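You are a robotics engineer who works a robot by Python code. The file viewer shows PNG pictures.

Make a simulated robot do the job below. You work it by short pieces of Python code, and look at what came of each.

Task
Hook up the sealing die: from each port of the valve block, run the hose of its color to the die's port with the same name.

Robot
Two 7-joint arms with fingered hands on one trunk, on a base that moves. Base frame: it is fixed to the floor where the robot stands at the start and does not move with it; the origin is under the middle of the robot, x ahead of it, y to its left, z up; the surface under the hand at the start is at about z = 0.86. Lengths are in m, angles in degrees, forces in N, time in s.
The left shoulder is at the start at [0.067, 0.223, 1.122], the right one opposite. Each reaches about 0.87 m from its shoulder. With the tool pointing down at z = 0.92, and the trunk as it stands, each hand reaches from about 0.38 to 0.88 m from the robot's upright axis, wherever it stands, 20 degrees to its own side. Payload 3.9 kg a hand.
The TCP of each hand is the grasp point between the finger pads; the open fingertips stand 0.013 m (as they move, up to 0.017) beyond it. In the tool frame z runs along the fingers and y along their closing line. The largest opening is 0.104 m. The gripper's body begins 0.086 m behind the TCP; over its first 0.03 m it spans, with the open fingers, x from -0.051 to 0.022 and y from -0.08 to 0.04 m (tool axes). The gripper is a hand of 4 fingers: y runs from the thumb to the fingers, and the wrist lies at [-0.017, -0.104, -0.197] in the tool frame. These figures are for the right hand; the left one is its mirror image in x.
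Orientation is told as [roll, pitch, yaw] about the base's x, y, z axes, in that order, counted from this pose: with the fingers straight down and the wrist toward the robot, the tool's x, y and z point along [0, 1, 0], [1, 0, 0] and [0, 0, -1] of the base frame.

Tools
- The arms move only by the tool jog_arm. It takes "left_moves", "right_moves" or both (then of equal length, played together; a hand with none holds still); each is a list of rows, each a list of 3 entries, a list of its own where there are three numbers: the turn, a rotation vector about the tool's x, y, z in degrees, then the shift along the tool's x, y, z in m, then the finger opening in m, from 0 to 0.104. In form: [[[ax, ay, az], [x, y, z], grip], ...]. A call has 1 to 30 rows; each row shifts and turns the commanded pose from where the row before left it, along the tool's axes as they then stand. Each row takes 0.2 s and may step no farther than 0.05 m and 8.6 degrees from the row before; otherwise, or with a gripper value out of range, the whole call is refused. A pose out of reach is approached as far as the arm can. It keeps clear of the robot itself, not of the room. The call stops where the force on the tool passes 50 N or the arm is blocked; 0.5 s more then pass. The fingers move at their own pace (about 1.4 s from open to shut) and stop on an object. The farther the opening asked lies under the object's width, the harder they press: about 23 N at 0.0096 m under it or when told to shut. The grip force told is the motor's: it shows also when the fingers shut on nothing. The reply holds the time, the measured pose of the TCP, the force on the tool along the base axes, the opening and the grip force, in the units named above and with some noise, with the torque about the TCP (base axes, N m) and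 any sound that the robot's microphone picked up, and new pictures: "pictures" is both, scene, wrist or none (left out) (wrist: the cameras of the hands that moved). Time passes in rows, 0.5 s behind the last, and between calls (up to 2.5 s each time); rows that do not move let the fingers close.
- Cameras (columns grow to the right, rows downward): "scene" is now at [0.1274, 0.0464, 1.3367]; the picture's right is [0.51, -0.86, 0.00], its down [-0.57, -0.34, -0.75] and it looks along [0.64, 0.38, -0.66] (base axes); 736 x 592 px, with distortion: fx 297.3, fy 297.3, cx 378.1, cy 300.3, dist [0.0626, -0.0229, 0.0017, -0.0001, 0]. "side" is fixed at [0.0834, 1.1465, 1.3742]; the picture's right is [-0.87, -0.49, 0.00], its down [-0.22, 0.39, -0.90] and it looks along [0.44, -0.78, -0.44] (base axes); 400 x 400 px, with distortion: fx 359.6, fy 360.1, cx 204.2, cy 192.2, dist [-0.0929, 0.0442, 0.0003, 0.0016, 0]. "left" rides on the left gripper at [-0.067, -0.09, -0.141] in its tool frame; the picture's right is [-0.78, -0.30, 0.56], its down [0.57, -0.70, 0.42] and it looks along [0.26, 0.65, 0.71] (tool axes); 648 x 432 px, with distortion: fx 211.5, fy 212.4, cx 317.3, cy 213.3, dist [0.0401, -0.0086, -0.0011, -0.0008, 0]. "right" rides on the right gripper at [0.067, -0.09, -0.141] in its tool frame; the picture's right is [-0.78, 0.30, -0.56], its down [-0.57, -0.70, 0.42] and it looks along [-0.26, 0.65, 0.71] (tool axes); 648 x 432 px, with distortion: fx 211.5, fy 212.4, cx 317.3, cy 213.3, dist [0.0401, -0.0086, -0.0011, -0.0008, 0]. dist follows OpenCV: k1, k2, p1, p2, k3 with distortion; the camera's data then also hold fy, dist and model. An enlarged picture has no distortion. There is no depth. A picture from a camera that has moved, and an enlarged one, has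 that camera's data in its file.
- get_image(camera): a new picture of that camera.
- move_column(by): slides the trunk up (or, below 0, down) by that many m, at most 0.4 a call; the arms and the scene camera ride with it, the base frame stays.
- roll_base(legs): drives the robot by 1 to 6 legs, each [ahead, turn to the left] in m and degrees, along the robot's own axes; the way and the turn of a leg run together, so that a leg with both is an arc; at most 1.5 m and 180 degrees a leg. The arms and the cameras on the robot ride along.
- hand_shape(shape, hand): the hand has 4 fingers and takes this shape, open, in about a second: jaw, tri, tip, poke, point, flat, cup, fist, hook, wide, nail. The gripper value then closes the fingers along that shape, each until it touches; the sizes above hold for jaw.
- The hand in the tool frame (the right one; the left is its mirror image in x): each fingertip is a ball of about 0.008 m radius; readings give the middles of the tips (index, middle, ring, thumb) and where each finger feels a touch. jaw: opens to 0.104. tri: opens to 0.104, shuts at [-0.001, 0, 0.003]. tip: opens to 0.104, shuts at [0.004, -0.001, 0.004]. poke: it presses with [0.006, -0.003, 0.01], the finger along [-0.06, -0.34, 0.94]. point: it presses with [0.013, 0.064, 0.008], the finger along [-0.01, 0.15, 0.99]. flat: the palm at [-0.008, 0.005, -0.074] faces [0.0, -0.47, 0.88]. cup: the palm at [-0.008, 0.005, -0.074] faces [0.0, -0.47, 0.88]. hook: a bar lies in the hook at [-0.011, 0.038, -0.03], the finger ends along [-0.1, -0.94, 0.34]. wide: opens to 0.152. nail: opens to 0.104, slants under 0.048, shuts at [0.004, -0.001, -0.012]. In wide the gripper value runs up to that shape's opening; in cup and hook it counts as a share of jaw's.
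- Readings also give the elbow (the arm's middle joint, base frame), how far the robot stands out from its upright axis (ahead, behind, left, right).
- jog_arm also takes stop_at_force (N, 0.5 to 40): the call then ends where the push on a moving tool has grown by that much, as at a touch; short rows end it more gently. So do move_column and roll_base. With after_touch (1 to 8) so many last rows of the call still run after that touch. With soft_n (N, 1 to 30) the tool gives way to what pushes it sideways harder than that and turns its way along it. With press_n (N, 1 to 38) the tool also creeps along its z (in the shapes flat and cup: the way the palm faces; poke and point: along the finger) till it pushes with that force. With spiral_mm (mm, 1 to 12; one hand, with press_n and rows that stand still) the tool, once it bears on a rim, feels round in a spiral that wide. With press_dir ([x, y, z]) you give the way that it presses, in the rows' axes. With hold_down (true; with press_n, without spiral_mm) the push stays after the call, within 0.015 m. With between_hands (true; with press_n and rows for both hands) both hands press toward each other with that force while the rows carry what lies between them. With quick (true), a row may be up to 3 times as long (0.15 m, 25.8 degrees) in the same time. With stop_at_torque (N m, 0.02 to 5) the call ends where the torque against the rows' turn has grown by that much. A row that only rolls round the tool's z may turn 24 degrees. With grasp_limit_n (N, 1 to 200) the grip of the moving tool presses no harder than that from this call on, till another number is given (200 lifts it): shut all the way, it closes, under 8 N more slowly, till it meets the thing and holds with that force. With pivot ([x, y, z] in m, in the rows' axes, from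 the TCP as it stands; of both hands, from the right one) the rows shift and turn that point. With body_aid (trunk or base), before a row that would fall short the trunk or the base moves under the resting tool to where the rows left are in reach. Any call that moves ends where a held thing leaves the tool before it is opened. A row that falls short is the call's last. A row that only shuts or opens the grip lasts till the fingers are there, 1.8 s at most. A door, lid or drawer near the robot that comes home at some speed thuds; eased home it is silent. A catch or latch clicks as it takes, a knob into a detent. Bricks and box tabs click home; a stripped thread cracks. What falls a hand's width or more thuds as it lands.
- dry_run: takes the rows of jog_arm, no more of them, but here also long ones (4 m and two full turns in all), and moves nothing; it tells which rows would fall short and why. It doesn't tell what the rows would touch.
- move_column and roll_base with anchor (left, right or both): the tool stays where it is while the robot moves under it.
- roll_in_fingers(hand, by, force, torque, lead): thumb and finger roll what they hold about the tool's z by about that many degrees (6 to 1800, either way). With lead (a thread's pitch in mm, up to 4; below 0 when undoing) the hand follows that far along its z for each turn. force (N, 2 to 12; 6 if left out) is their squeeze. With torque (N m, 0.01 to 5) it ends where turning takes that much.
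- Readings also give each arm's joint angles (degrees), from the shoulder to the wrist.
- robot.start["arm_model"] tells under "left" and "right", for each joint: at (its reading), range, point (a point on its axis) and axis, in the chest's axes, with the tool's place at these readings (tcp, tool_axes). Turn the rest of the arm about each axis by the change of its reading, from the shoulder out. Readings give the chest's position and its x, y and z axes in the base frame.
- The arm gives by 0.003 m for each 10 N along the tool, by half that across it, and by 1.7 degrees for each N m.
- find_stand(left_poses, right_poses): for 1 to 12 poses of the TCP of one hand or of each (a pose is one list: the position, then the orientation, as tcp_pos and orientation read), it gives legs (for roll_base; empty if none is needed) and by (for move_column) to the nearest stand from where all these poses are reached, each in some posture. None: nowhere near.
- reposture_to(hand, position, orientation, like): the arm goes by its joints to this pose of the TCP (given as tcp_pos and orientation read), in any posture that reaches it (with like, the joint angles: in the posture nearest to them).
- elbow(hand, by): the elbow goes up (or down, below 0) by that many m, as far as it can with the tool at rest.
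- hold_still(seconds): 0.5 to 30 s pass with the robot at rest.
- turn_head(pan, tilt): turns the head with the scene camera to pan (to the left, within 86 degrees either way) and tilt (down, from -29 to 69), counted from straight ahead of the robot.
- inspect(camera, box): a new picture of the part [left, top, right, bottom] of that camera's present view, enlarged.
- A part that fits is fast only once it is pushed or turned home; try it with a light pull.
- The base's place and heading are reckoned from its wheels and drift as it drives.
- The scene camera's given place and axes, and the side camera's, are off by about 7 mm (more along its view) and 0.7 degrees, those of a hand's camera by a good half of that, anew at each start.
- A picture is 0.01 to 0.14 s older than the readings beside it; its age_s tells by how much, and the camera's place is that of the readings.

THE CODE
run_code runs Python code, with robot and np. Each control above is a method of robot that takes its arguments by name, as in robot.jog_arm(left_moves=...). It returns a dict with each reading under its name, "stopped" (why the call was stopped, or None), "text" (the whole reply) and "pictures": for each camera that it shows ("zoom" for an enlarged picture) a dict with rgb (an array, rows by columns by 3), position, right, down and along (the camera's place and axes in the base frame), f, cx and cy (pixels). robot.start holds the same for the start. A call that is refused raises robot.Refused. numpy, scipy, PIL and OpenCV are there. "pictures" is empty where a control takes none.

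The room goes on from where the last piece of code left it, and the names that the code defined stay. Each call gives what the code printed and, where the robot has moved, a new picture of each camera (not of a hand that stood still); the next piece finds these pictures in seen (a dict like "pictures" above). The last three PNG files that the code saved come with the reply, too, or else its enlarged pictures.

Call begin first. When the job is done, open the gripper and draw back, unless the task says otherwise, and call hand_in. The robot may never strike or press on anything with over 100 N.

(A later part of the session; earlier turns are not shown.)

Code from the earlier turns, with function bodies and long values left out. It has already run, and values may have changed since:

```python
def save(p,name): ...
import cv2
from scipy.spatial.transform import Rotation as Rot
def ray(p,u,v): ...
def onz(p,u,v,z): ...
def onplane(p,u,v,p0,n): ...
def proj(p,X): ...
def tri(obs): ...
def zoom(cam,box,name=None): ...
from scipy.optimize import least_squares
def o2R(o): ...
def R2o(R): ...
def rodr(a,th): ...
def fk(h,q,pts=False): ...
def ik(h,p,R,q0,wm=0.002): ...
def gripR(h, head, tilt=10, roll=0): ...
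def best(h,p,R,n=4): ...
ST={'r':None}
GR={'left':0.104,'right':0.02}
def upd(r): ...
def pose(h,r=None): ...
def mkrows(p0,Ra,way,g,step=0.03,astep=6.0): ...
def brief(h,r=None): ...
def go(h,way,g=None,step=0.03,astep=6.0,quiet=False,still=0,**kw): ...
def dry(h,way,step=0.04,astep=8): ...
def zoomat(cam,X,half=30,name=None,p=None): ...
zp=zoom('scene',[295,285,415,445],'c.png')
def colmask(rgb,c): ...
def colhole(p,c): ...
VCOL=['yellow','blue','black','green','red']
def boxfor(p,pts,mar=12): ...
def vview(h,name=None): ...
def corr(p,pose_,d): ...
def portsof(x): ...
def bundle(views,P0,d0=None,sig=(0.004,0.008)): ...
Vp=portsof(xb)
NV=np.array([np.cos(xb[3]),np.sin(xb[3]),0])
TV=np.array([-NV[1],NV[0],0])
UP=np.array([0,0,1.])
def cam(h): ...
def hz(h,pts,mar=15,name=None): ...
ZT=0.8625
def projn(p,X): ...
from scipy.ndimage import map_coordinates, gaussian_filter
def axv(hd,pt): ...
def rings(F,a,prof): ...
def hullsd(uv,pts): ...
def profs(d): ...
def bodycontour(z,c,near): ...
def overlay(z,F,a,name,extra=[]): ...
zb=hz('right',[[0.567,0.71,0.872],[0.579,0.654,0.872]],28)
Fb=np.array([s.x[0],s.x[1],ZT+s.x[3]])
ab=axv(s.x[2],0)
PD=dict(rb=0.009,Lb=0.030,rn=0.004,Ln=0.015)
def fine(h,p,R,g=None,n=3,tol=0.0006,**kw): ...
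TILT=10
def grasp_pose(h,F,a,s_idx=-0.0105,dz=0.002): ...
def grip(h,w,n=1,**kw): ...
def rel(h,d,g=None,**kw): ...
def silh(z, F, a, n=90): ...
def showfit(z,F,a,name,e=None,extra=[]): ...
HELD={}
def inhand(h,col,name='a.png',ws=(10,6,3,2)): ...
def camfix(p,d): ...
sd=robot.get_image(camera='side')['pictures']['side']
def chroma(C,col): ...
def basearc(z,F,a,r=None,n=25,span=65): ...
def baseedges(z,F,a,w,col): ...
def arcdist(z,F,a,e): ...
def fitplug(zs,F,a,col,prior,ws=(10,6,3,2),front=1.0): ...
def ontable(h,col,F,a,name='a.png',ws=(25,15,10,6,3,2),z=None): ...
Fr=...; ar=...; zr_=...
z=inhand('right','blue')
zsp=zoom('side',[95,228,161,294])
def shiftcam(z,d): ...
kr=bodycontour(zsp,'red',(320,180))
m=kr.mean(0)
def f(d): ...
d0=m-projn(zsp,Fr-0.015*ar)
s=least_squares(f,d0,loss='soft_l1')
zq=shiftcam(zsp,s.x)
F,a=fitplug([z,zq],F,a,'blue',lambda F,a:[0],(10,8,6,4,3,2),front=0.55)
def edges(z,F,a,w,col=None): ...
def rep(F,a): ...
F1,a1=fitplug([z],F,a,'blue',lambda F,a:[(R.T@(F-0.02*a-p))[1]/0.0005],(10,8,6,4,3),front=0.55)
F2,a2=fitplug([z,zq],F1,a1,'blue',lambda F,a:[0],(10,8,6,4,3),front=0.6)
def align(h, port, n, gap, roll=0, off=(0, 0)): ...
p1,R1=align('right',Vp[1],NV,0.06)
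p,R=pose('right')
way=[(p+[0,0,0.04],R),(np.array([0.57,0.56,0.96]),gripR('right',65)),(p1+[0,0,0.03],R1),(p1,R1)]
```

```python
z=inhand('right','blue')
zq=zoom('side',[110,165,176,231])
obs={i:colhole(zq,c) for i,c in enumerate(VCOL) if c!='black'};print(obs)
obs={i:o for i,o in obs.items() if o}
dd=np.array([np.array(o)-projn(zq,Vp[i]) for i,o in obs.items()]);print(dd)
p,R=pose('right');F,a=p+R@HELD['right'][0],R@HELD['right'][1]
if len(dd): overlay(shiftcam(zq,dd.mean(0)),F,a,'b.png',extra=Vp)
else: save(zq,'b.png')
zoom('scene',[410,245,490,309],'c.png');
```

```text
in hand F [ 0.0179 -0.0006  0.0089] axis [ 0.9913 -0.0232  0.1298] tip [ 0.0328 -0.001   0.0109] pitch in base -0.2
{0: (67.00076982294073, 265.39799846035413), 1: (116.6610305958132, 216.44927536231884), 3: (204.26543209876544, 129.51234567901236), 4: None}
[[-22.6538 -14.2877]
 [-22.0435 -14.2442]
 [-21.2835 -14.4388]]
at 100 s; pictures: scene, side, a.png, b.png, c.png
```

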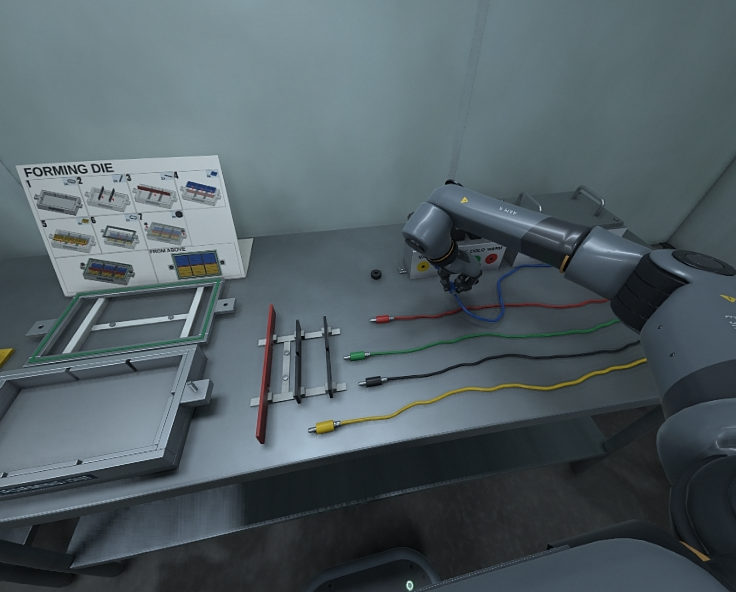

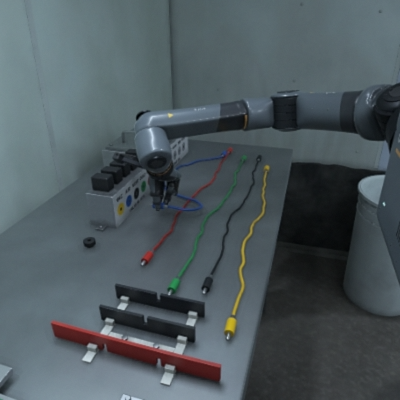

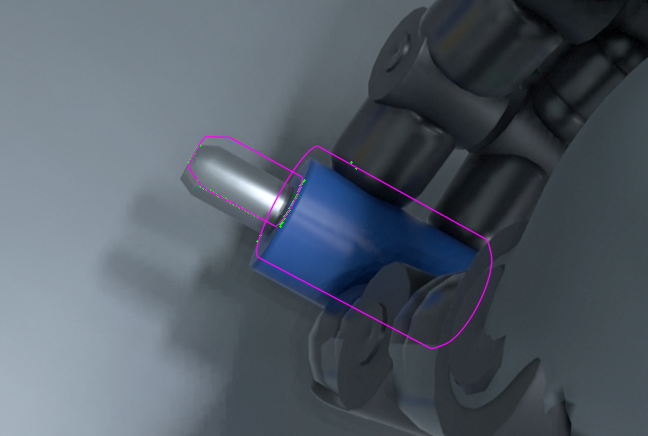

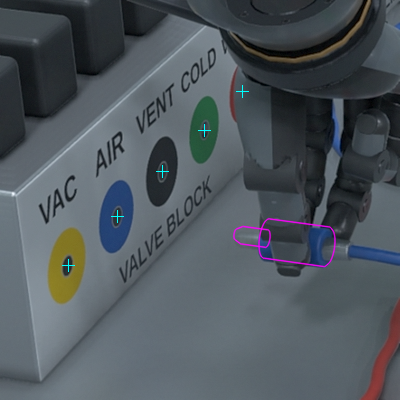

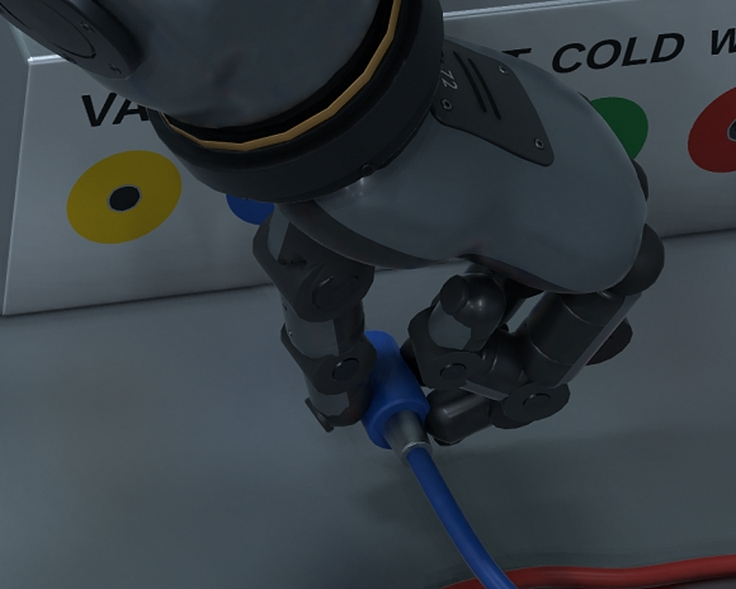

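```python
SIDE_D=dd.mean(0)/zq['f']
def sidez(X,half=33):
    u,v=proj(sd,X)+SIDE_D*sd['f'];z=zoom('side',[u-half,v-half,u+half,v+half]);return shiftcam(z,SIDE_D*z['f'])
def coarse(z,F,a,col,rng=0.005):
    # slide the model in the picture plane to the best colour overlap
    m=colmask(z['rgb'],col) if col!='black' else None
    best=None
    for du in np.arange(-rng,rng+1e-9,0.0005):
        for dv in np.arange(-rng,rng+1e-9,0.0005):
            G=F+du*z['right']+dv*z['down'];uv=projn(z,rings(G,a,[(0,0.009),(-0.012,0.009)])[::3]);H=cv2.convexHull(uv.astype(np.float32)).astype(np.int32)
            k=np.zeros(m.shape,np.uint8);cv2.fillConvexPoly(k,H,1);s=(k&m).sum()
            uv=projn(z,rings(G,a,[(0.004,0.009),(0.001,0.009)])[::3]);k=np.zeros(m.shape,np.uint8);cv2.fillConvexPoly(k,cv2.convexHull(uv.astype(np.float32)).astype(np.int32),1);s-=0.5*(k&m).sum()
            if best is None or s>best[0]: best=(s,G)
    return best[1]
def inhand(h,col,name='a.png',ws=(16,10,6,4,3),co=True):
    Ft,at=HELD[h];tips=[]
    for i in range(2): r=upd(robot.hold_still(seconds=0.5));tips.append(r[h+'_fingertips'])
    p,R=pose(h);F,a=p+R@Ft,R@at
    z=hz(h,[F+0.015*a,F-0.03*a],24);p,R=pose(h);F,a=p+R@Ft,R@at;tips.append(ST['r'][h+'_fingertips']);T=np.mean(tips,0)
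    y0=((T[0,1]+T[1,1])/2+T[3,1])/2
    if co and col!='black': F=coarse(z,F,a,col)
    def prior(F,a):
        c=R.T@(F-0.02*a-p);return [(c[1]-y0)/0.0004,(R.T@a)[1]/0.03]
    F,a=fitplug([z],F,a,col,prior,ws,front=0.55);showfit(z,F,a,name,fitplug.E[0])
    HELD[h]=(R.T@(F-p),R.T@a);Ft,at=HELD[h]
    print('tips',T[[0,1,3]].round(4).tolist(),'y0',round(y0,4));print('in hand F',Ft,'axis',at,'tip',Ft+0.015*at,'pitch in base',np.degrees(np.arcsin(a[2])).round(1))
    return z
z=inhand('right','blue')
def sidecheck(h,name='b.png',extra=None):
    p,R=pose(h);F,a=p+R@HELD[h][0],R@HELD[h][1];zq=sidez(F);k=2
    zq['rgb']=cv2.resize(zq['rgb'],None,fx=k,fy=k,interpolation=cv2.INTER_CUBIC);zq['f']*=k;zq['cx']=zq['cx']*k+0.5;zq['cy']=zq['cy']*k+0.5
    overlay(zq,F,a,name,extra=Vp if extra is None else extra)
sidecheck('right')
```

```text
tips [[0.0081, 0.0136, 0.0045], [-0.0112, 0.0136, 0.0039], [-0.0009, -0.014, 0.0028]] y0 -0.0002
in hand F [ 0.0168 -0.0006  0.0124] axis [ 0.9897 -0.0034  0.1433] tip [ 0.0317 -0.0006  0.0146] pitch in base -0.9
at 102 s; pictures: scene, side, a.png, b.png
```

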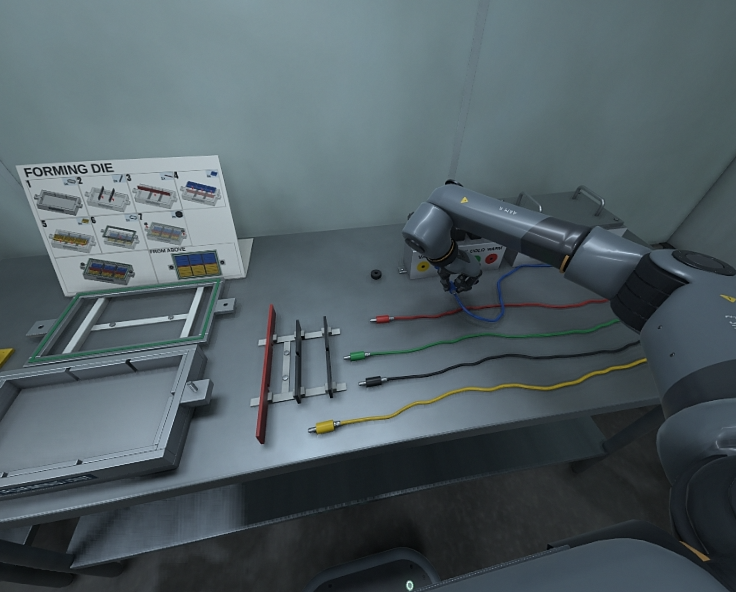

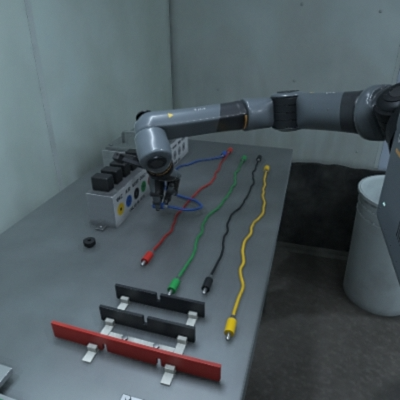

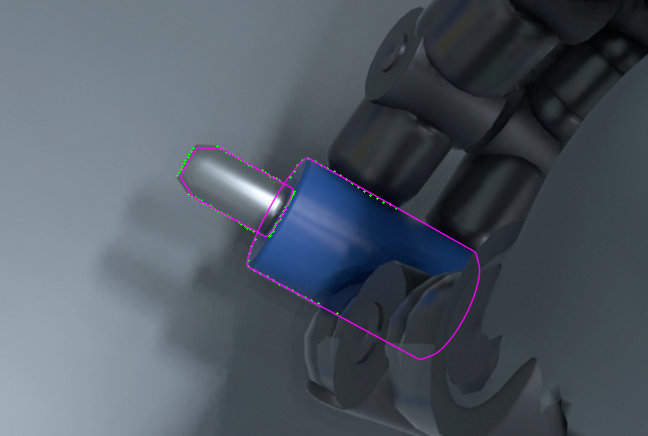

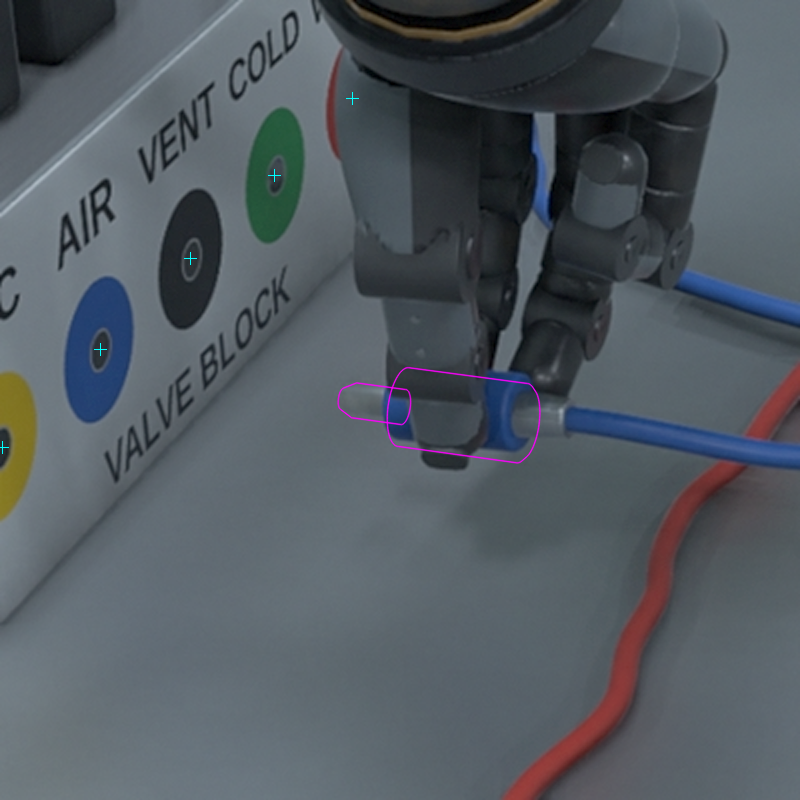

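```python
def sidecheck(h,name='b.png',extra=None):
    p,R=pose(h);F,a=p+R@HELD[h][0],R@HELD[h][1];zq=sidez(F);k=2
    zq['rgb']=cv2.resize(zq['rgb'],None,fx=k,fy=k,interpolation=cv2.INTER_CUBIC);zq['f']*=k;zq['cx']=zq['cx']*k+0.5;zq['cy']=zq['cy']*k+0.5
    overlay(zq,F,a,name,extra=list(Vp if extra is None else extra)+[F-0.041*a]);return zq
def joint(h,col,z,zq,picks,name='a.png'):
    p,R=pose(h);F,a=p+R@HELD[h][0],R@HELD[h][1]
    def prior(F,a):
        r=[];d=projn(zq,F+0.01*a)-projn(zq,F);d/=np.linalg.norm(d);n=np.array([-d[1],d[0]])
        for s,uv in picks: e=projn(zq,F+s*a)-np.array(uv);r+=[e@n/0.4,e@d/3]
        return r
    F,a=fitplug([z],F,a,col,prior,(8,6,4,3),front=0.55);showfit(z,F,a,name,fitplug.E[0])
    HELD[h]=(R.T@(F-p),R.T@a);Ft,at=HELD[h];print('joint F',Ft,'axis',at,'tip',Ft+0.015*at,'pitch',np.degrees(np.arcsin(a[2])).round(1),np.round(prior(F,a),1))
zq=sidecheck('right')
joint('right','blue',z,zq,[(0.015,(340,399)),(-0.041,(568,419))])
p1,R1=align('right',Vp[1],NV,0.006);print(R2o(R1))
go('right',[(p1-0.015*NV,R1)],step=0.01,quiet=True);fine('right',p1,R1);brief('right')
zq=sidecheck('right');zoom('scene',[410,235,490,299],'c.png');
```

```text
joint F [ 0.0168 -0.0011  0.0116] axis [0.974  0.0483 0.2215] tip [ 0.0314 -0.0004  0.0149] pitch -5.5 [-0.2 -1.3 -0.1  0.6]
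[ 12.8111  -0.068  -74.0879]
tcp_pos=[0.6552, 0.4655, 0.9111] | orientation=[12.9, 0.0, -74.0] | ft_force=[0.7, -0.9, 0.2] | width=0.0082 | grip_force=22.6 | joint angles=[63.0, 52.0, -59.0, 69.0, -138.8, 93.9, -59.8] | elbow=[0.3292, 0.3073, 1.1592] | stopped= None
    right_touch: [[0.0076, 0.0099, 0.0062], [-0.0105, 0.0085, 0.0037], -, [-0.0017, -0.0093, 0.0046]]
at 105 s; pictures: scene, right, side, a.png, b.png, c.png
```

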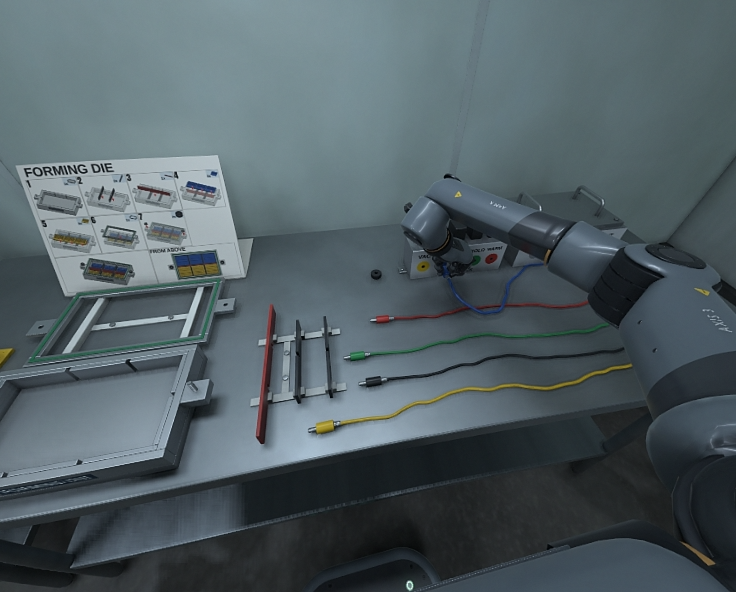

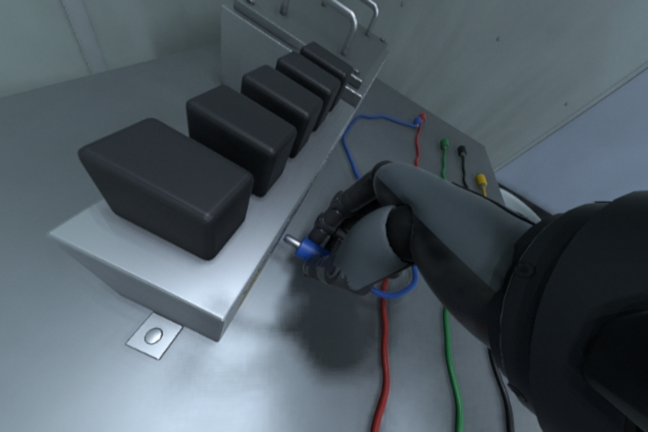

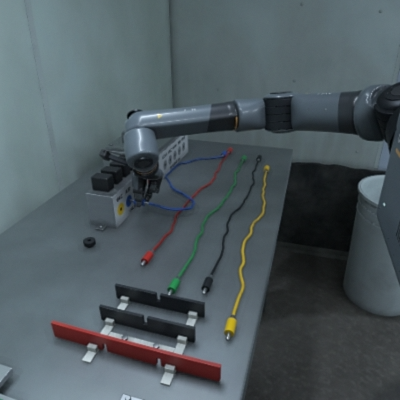

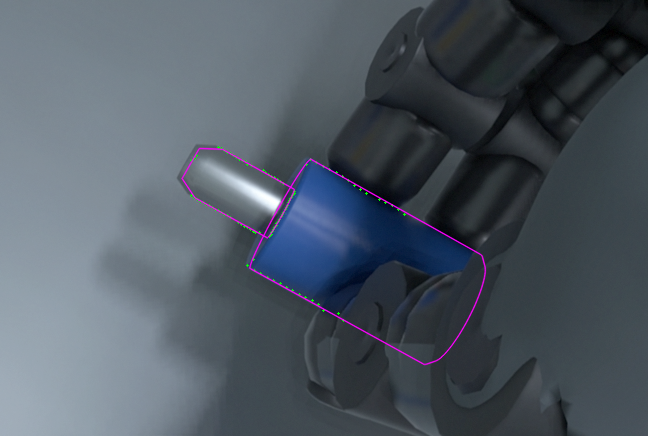

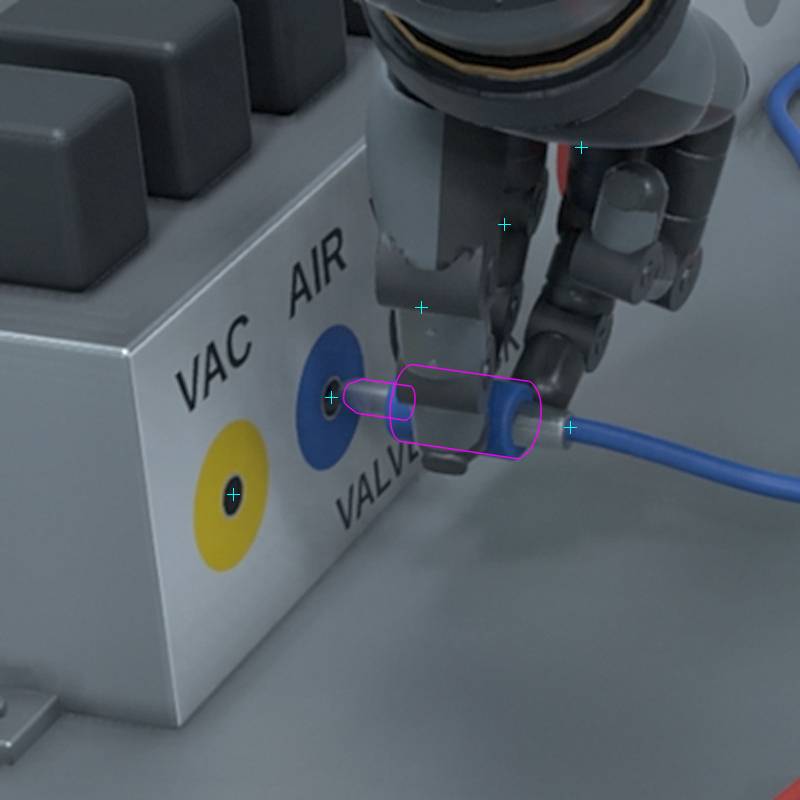

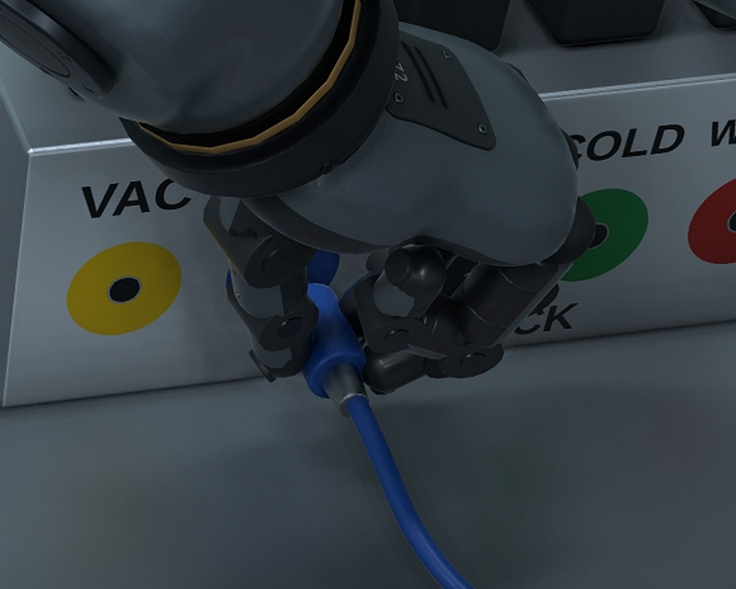

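```python
def depth(h,port,n):
    p,R=pose(h);Ft,at=HELD[h];e=p+R@(Ft+0.015*at)-port;t=np.cross(UP,n)
    f=np.array(ST['r'].get(h+'_mean force',ST['r'][h+'_ft_force']))
    print('depth %.1f mm, side %.1f, up %.1f | force n,t,z'%(e@n*1e3,e@t*1e3,e[2]*1e3),np.round([f@n,f@t,f[2]],1));return e@n
r=go('right',[(p1+NV*0.021,R1)],step=0.002,stop_at_force=6);depth('right',Vp[1],NV)
zq=sidecheck('right')
```

```text
tcp_pos=[0.658, 0.4674, 0.9113] | orientation=[12.8, 0.0, -74.0] | ft_force=[-3.6, -1.3, 0.2] | width=0.0081 | grip_force=23.3 | joint angles=[63.5, 51.2, -59.1, 67.5, -138.9, 93.7, -60.3] | elbow=[0.3337, 0.3141, 1.1609] | stopped= stopped in row 5 (right hand): the force on the tool changed by as much as was asked; the commanded pose now lies on the row's line, as far along as the tool got
    right_touch: [[0.0079, 0.0088, 0.007], [-0.0105, 0.0081, 0.0039], -, [-0.0013, -0.009, 0.0053]]
    stopped in row 5 (right hand): the force on the tool changed by as much as was asked; the commanded pose now lies on the row's line, as far along as the tool got
depth -1.1 mm, side 0.8, up 1.3 | force n,t,z [-3.8 -0.4  0.2]
at 106 s; pictures: scene, right, side, b.png
```

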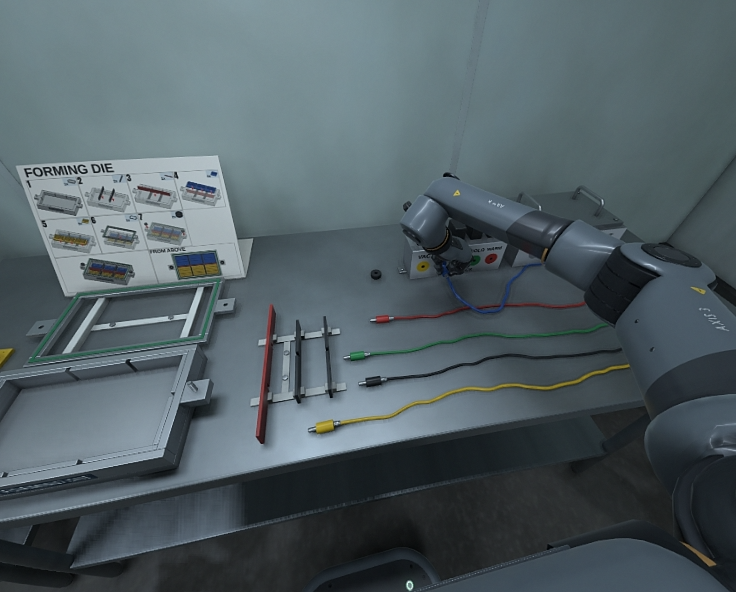

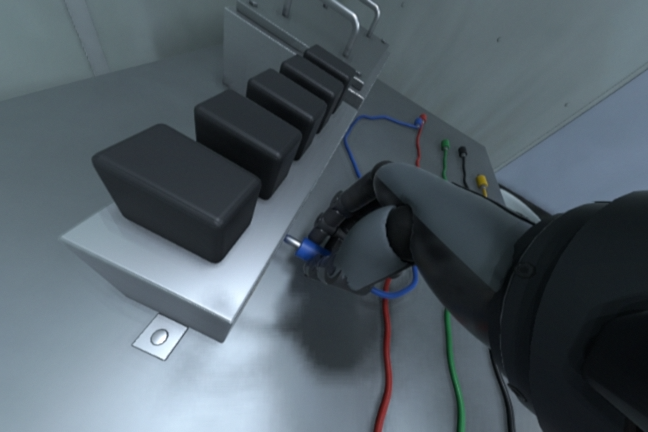

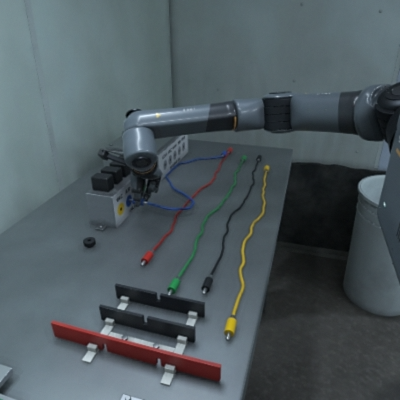

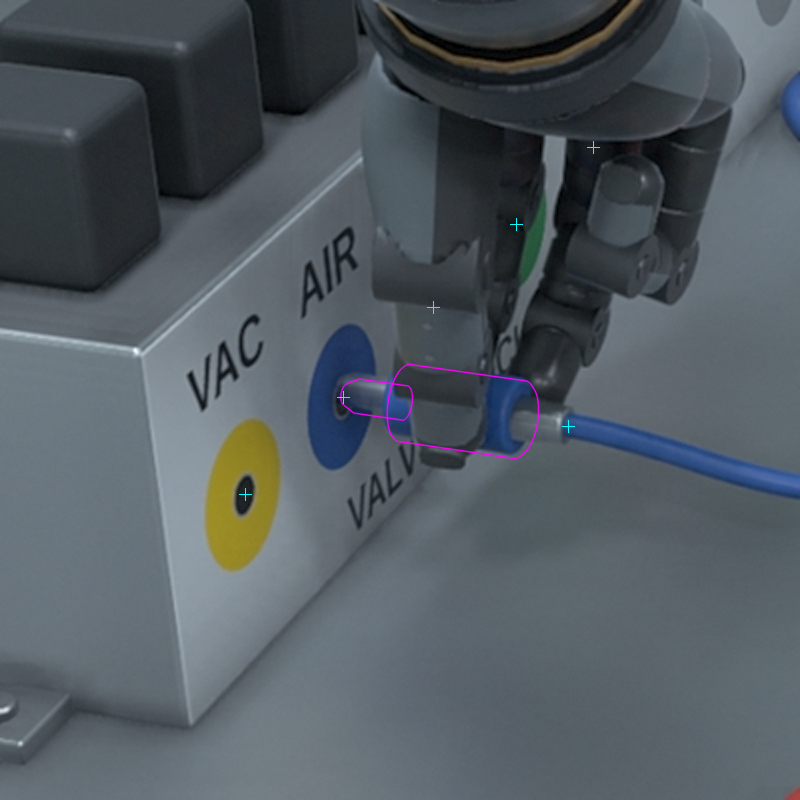

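```python
p,R=pose('right')
go('right',[(p-0.002*NV,R1)],quiet=True);fine('right',p-0.002*NV-0.0018*UP-0.0005*TV,R1);depth('right',Vp[1],NV)
def press(h,n,force,spiral=None,rows=5):
    p,R=pose(h);kw=dict(press_n=force,press_dir=[float(x) for x in R.T@n])
    if spiral: kw['spiral_mm']=spiral
    r=upd(robot.jog_arm(**{h+'_moves':[[[0,0,0],[0,0,0],GR[h]]]*rows},**kw));brief(h);return r
r=press('right',NV,12,4);depth('right',Vp[1],NV)
zq=sidecheck('right')
```

```text
depth -4.2 mm, side 0.5, up 0.0 | force n,t,z [-0.7 -0.5  0.3]
tcp_pos=[0.6706, 0.4644, 0.9214] | orientation=[11.5, 0.5, -73.4] | ft_force=[-0.3, -2.3, 4.1] | mean force=[-5.01, -0.36, 0.57] | width=0.0 | grip_force=19.6 | joint angles=[65.8, 50.3, -59.8, 63.2, -137.4, 92.8, -64.0] | elbow=[0.3357, 0.3216, 1.1672] | stopped= stopped in row 5 (right hand): the held thing left the tool; the commanded pose is now the measured one
    right_touch: [-, -, -, [-0.0011, 0.0, 0.0073]]
    the right tool went since the first touch: [0.0062, -0.0021, 0.0108]
    stopped in row 5 (right hand): the held thing left the tool; the commanded pose is now the measured one
depth 10.3 mm, side -4.6, up 10.6 | force n,t,z [-5.   0.8  0.6]
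at 126 s; pictures: scene, right, side, b.png
```

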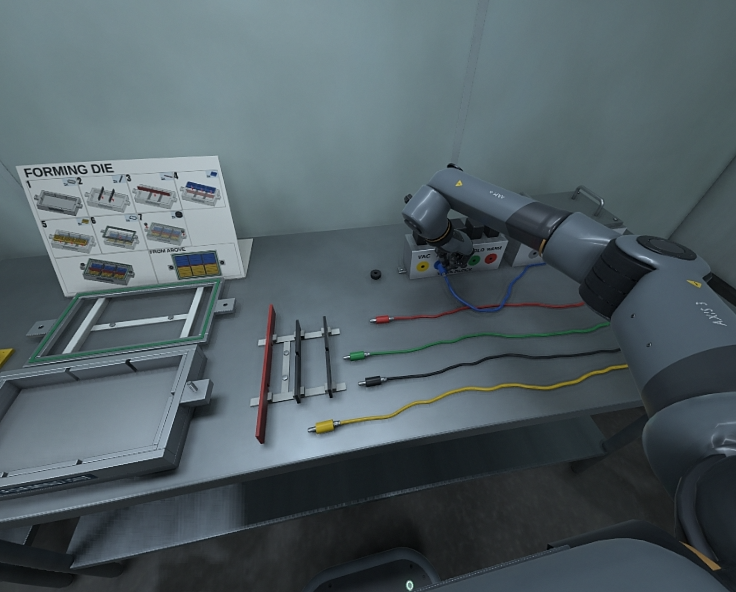

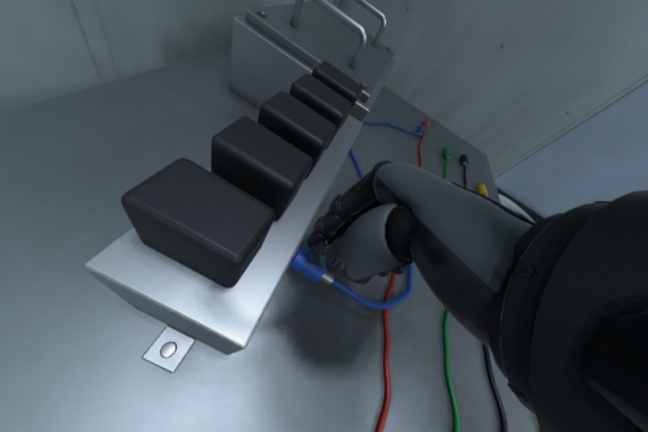

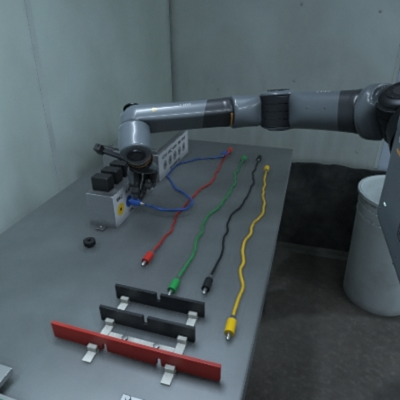

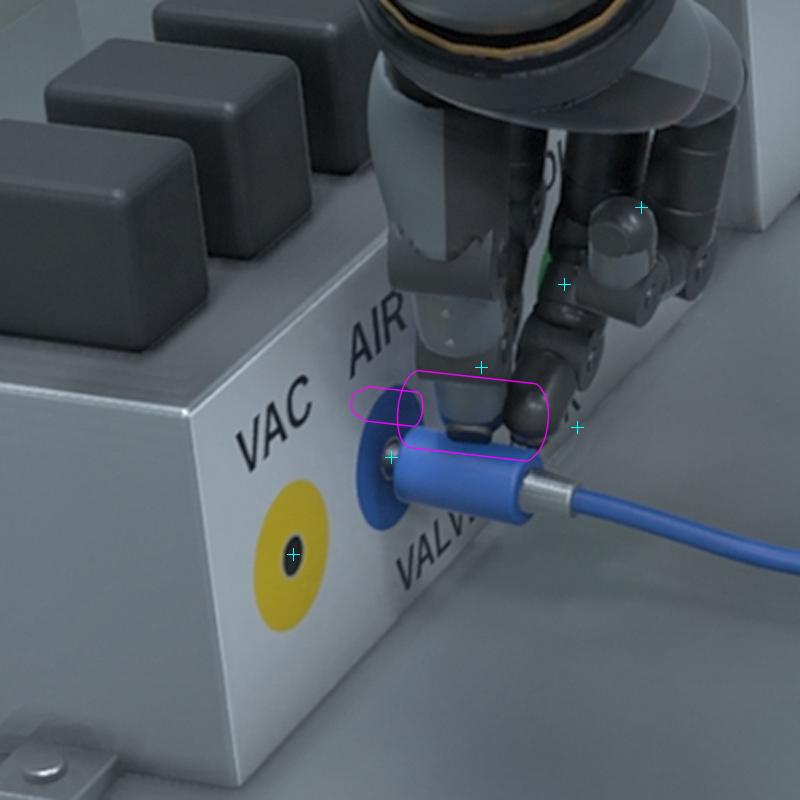

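```python
rel('right',-0.004*NV+0.012*UP,quiet=True)
grip('right',0.034)
rel('right',-0.05*NV+0.01*UP)
F=Vp[1]-0.005*NV
z=hz('right',[F+0.015*NV,F-0.04*NV],22)
F=coarse(z,F,NV,'blue');F,a=fitplug([z],F,NV,'blue',lambda F,a:[((F+0.005*a-Vp[1])@UP)/0.0005],(10,6,4,3))
showfit(z,F,a,'a.png',fitplug.E[0],extra=Vp);e=F-Vp[1];print(e@NV,e@TV,e[2],a@TV,a[2])
zq=sidez(F);overlay(zq,F,a,'b.png',Vp)
zoom('scene',[410,240,470,288],'c.png');
```

```text
tcp_pos=[0.6166, 0.4548, 0.9389] | orientation=[11.4, 0.4, -73.3] | ft_force=[0.1, 0.4, -0.6] | width=0.0337 | grip_force=0.1 | joint angles=[62.9, 60.2, -59.4, 81.4, -133.5, 98.3, -57.9] | elbow=[0.3198, 0.2723, 1.1749] | stopped= None
-0.00541231699695673 0.0002622673082242533 -0.0014668563578080773 0.02002322732652149 0.11950728784007333
at 130 s; pictures: scene, right, side, a.png, b.png, c.png
```

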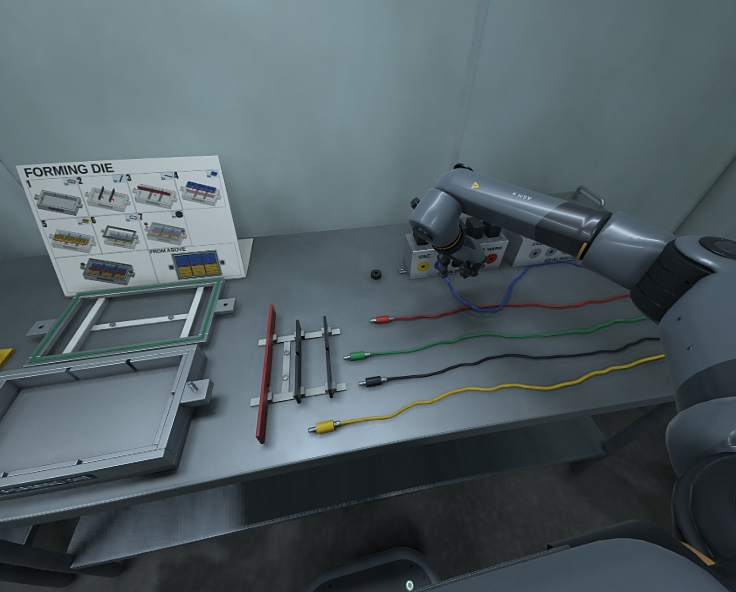

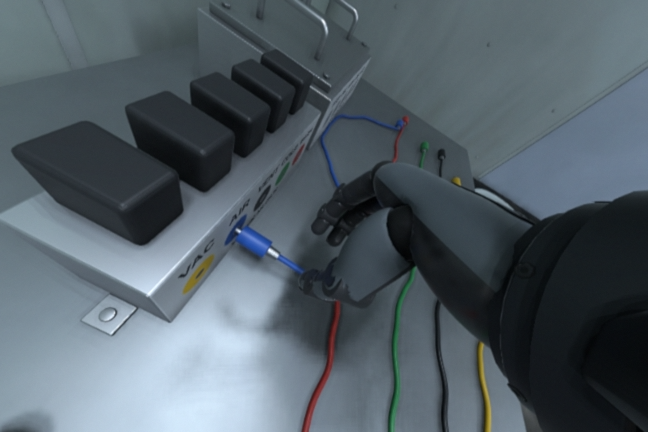

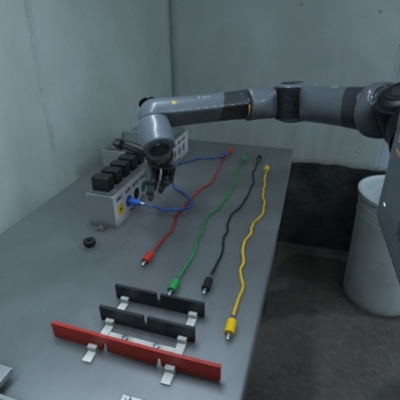

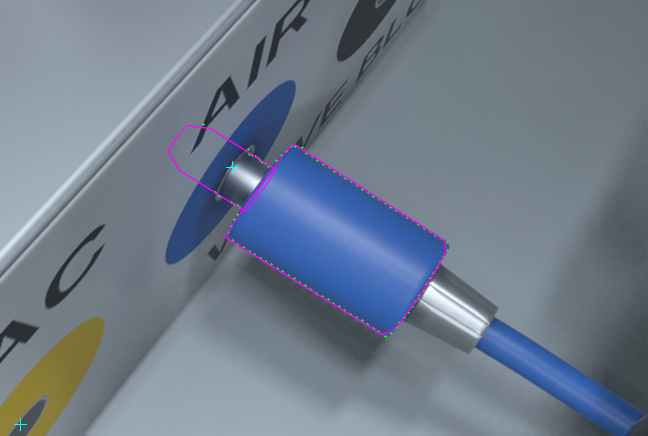

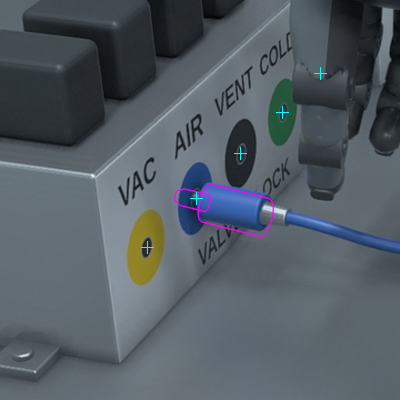

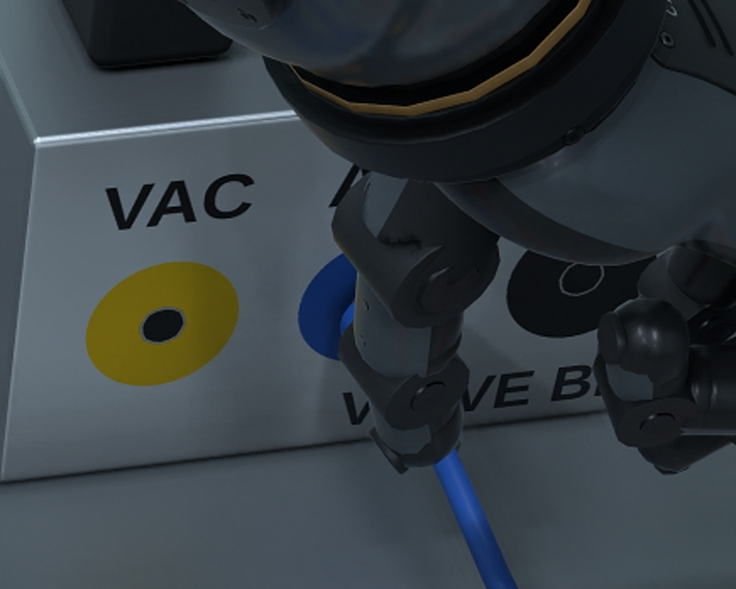

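```python
F=Vp[1]-0.0054*NV-0.0005*UP
pg,Rg=grasp_pose('right',F,NV,s_idx=-0.0115,dz=-0.002)
fine('right',pg+0.025*UP,Rg,0.034)
r=go('right',[(pg,Rg)],step=0.005,stop_at_force=3,quiet=True);fine('right',pg,Rg)
grip('right',0.02);r=grip('right',0.004,3);brief('right')
p,R=pose('right');HELD['right']=(R.T@(F-p),R.T@NV);depth('right',Vp[1],NV)
r=go('right',[(p+0.010*NV,R)],step=0.001,stop_at_force=24);depth('right',Vp[1],NV)
zq=sidecheck('right')
```

```text
tcp_pos=[0.6669, 0.4719, 0.9034] | orientation=[10.2, 0.0, -77.1] | ft_force=[-0.4, 0.4, 0.8] | mean force=[0.24, 0.05, 0.15] | width=0.0149 | grip_force=23.0 | joint angles=[66.8, 46.6, -61.8, 58.3, -137.2, 94.0, -61.4] | elbow=[0.3415, 0.3408, 1.1596] | stopped= None
    right_touch: [[0.0079, 0.01, 0.0024], [-0.011, 0.0092, 0.0025], -, [0.0001, -0.008, 0.0018]]
depth 9.6 mm, side -0.0, up -0.5 | force n,t,z [ 0.2 -0.   0.2]
tcp_pos=[0.6726, 0.4727, 0.9034] | orientation=[9.6, -0.2, -77.0] | ft_force=[-9.3, -3.6, 0.6] | width=0.014 | grip_force=23.2 | joint angles=[67.7, 44.9, -61.9, 54.8, -137.4, 93.3, -63.2] | elbow=[0.3437, 0.3521, 1.1623] | stopped= None
    right_touch: [[0.0084, 0.0093, 0.0024], [-0.0111, 0.0101, 0.0022], -, [-0.0009, -0.0084, 0.0017]]
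    heard: snap
depth 15.3 mm, side -0.5, up -0.9 | force n,t,z [-9.9 -1.4  0.6]
at 140 s; pictures: scene, right, side, b.png
```

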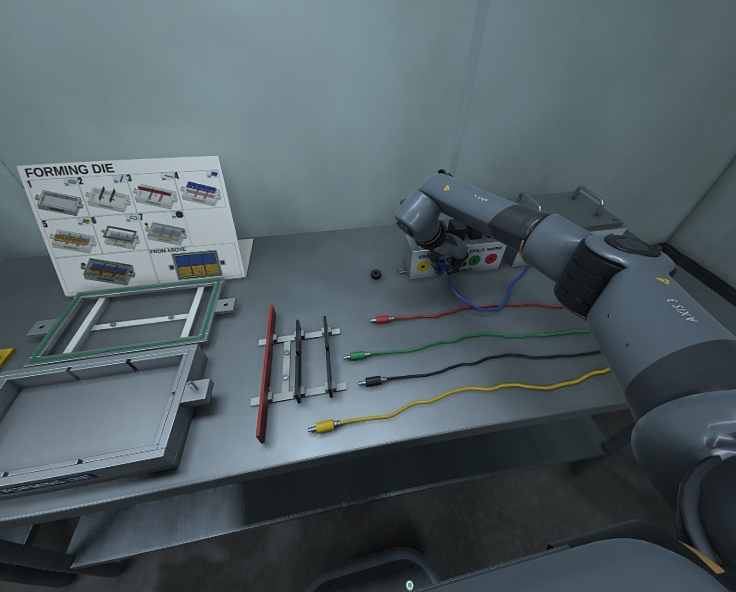

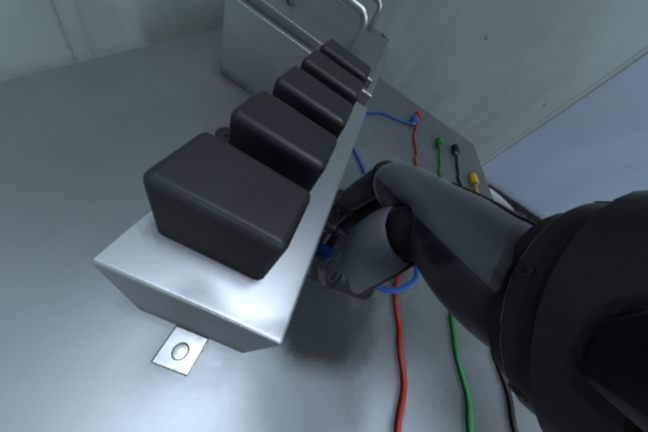

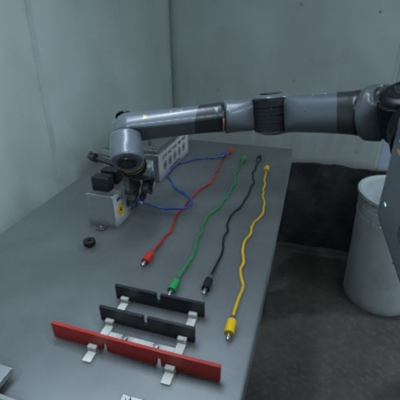

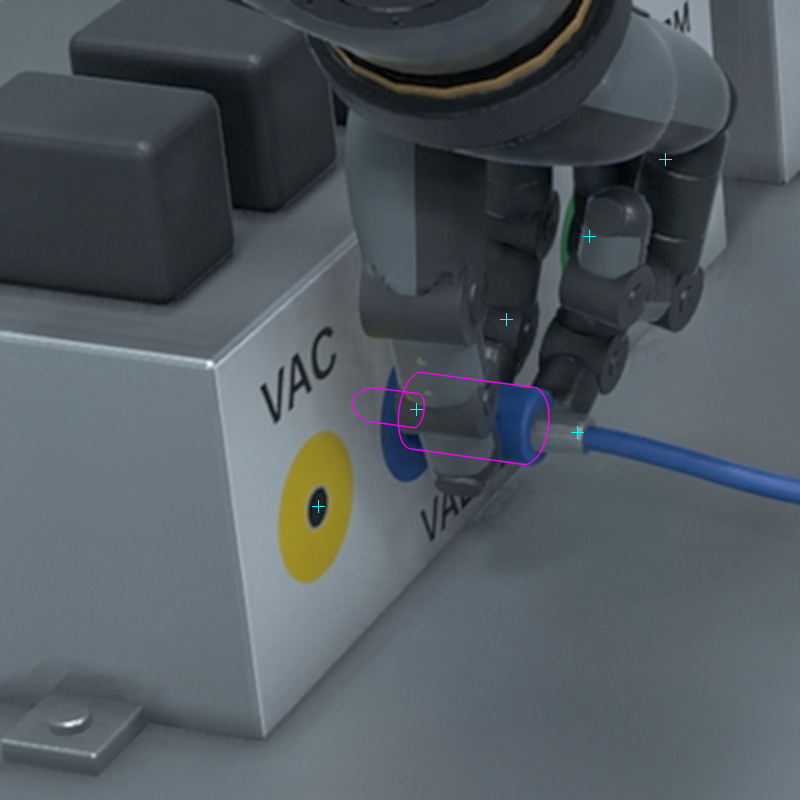

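```python
def jog(h,d,n=1,still=0,**kw):
    p,R=pose(h);rows=[[[0,0,0],[float(x) for x in R.T@np.array(d)/n],GR[h]]]*n+[[[0,0,0],[0,0,0],GR[h]]]*still
    return upd(robot.jog_arm(**{h+'_moves':rows},**kw))
def fn(h,n):
    r=ST['r'];return float(np.array(r.get(h+'_mean force',r[h+'_ft_force']))@n)
def pulltest(h,port,n,f=4):
    for i in range(14):
        r=jog(h,-0.001*n,still=2)
        if 'heard' in r['text'] or r['stopped']: brief(h)
        if fn(h,n)>f or i%3==0: depth(h,port,n)
        if fn(h,n)>f: break
    ok=fn(h,n)>f;print('holds' if ok else 'NOT holding');jog(h,0.0015*n,still=1);return ok
pulltest('right',Vp[1],NV)
grip('right',0.03)
rel('right',0.035*UP-0.004*NV,step=0.01,quiet=True);rel('right',-0.055*NV+0.01*UP)
z=hz('right',[Vp[1]+0.015*NV,Vp[1]-0.04*NV],22);overlay(z,Vp[1],NV,'a.png')
```

```text
depth 15.2 mm, side -0.3, up -0.8 | force n,t,z [-8.1 -0.3  0. ]
depth 15.2 mm, side -0.3, up 0.1 | force n,t,z [-3.9 -0.1  2.2]
depth 14.1 mm, side 0.3, up -0.3 | force n,t,z [ 4.8 -0.2  1.1]
holds
tcp_pos=[0.6137, 0.4592, 0.9478] | orientation=[10.0, -0.2, -77.1] | ft_force=[0.1, 0.4, 0.9] | width=0.029 | grip_force=0.1 | joint angles=[64.7, 57.9, -59.2, 78.9, -133.1, 103.0, -56.6] | elbow=[0.3254, 0.2893, 1.1788] | stopped= None
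at 150 s; pictures: scene, right, left, side, a.png
```

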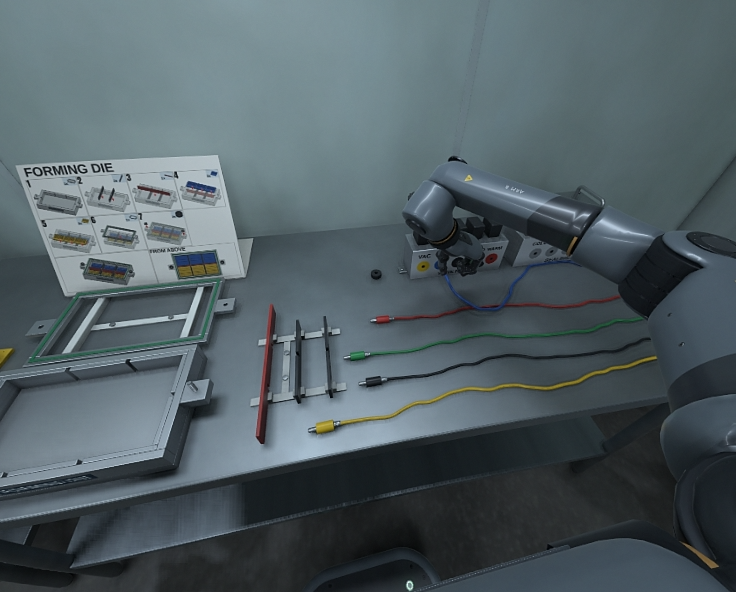

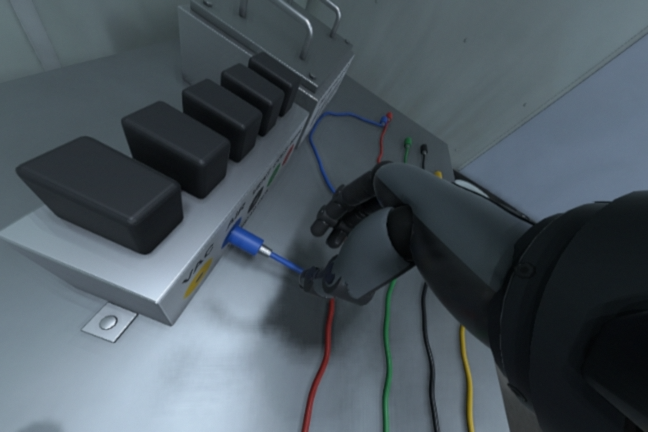

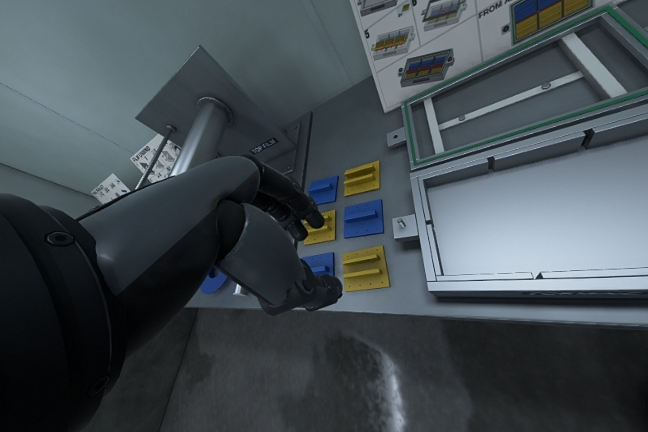

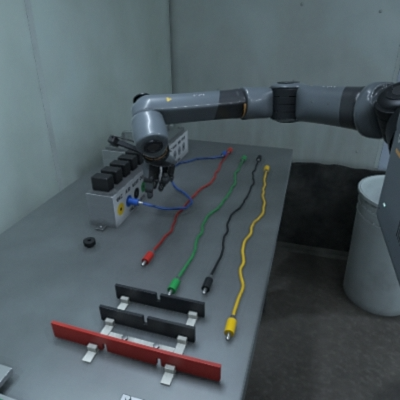

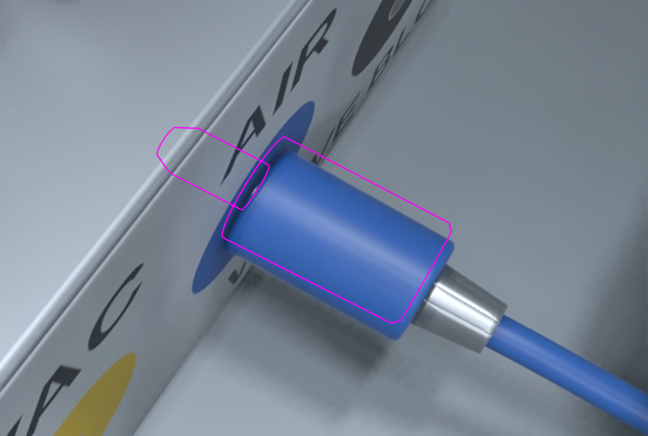

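```python
off=Fb-onz(zp,374,85,0.8715);print(off)
G0={c:onz(zp,*uv,0.8715)+off for c,uv in dict(red=(447,134),green=(351,271),black=(409,366),yellow=(228,532)).items()};print(G0)
TILT=6
def hover(h,F,a,hgt=0.05,back=0.01):
    pg,Rg=grasp_pose(h,F,a,s_idx=-0.0115);return pg+hgt*UP-a*back,Rg
ph,Rh=hover('right',G0['black'],TV,0.07)
p,R=pose('right')
way=[(p+[-0.03,0,0.04],R),(np.array([0.5,0.55,0.99]),gripR('right',60)),(ph,Rh)]
dry('right',way);go('right',way,0.036)
Fk,ak,z=ontable('right','black',G0['black'],TV,'a.png')
```

```text
[-0.0173 -0.006  -0.0001]
{'red': array([0.5107, 0.6389, 0.8714]), 'green': array([0.4032, 0.6888, 0.8714]), 'black': array([0.3442, 0.6506, 0.8714]), 'yellow': array([0.2513, 0.7312, 0.8714])}
14 every row is in reach
right fingertips at the last pose, as now bent (base frame): [[0.372, 0.635, 0.944], [0.376, 0.615, 0.942], [0.353, 0.584, 0.998], [0.328, 0.615, 0.944]]
tcp_pos=[0.3503, 0.6215, 0.9458] | orientation=[6.2, 0.2, 13.2] | ft_force=[-0.5, 0.5, 0.4] | width=0.0336 | grip_force=0.1 | joint angles=[62.9, 73.4, -65.0, 136.9, -131.0, 74.4, -92.8] | elbow=[0.2881, 0.2261, 1.2094] | stopped= None
black F [0.3447 0.6507 0.8715] head 103.9 pitch 0.5
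at 155 s; pictures: scene, right, side, a.png
```

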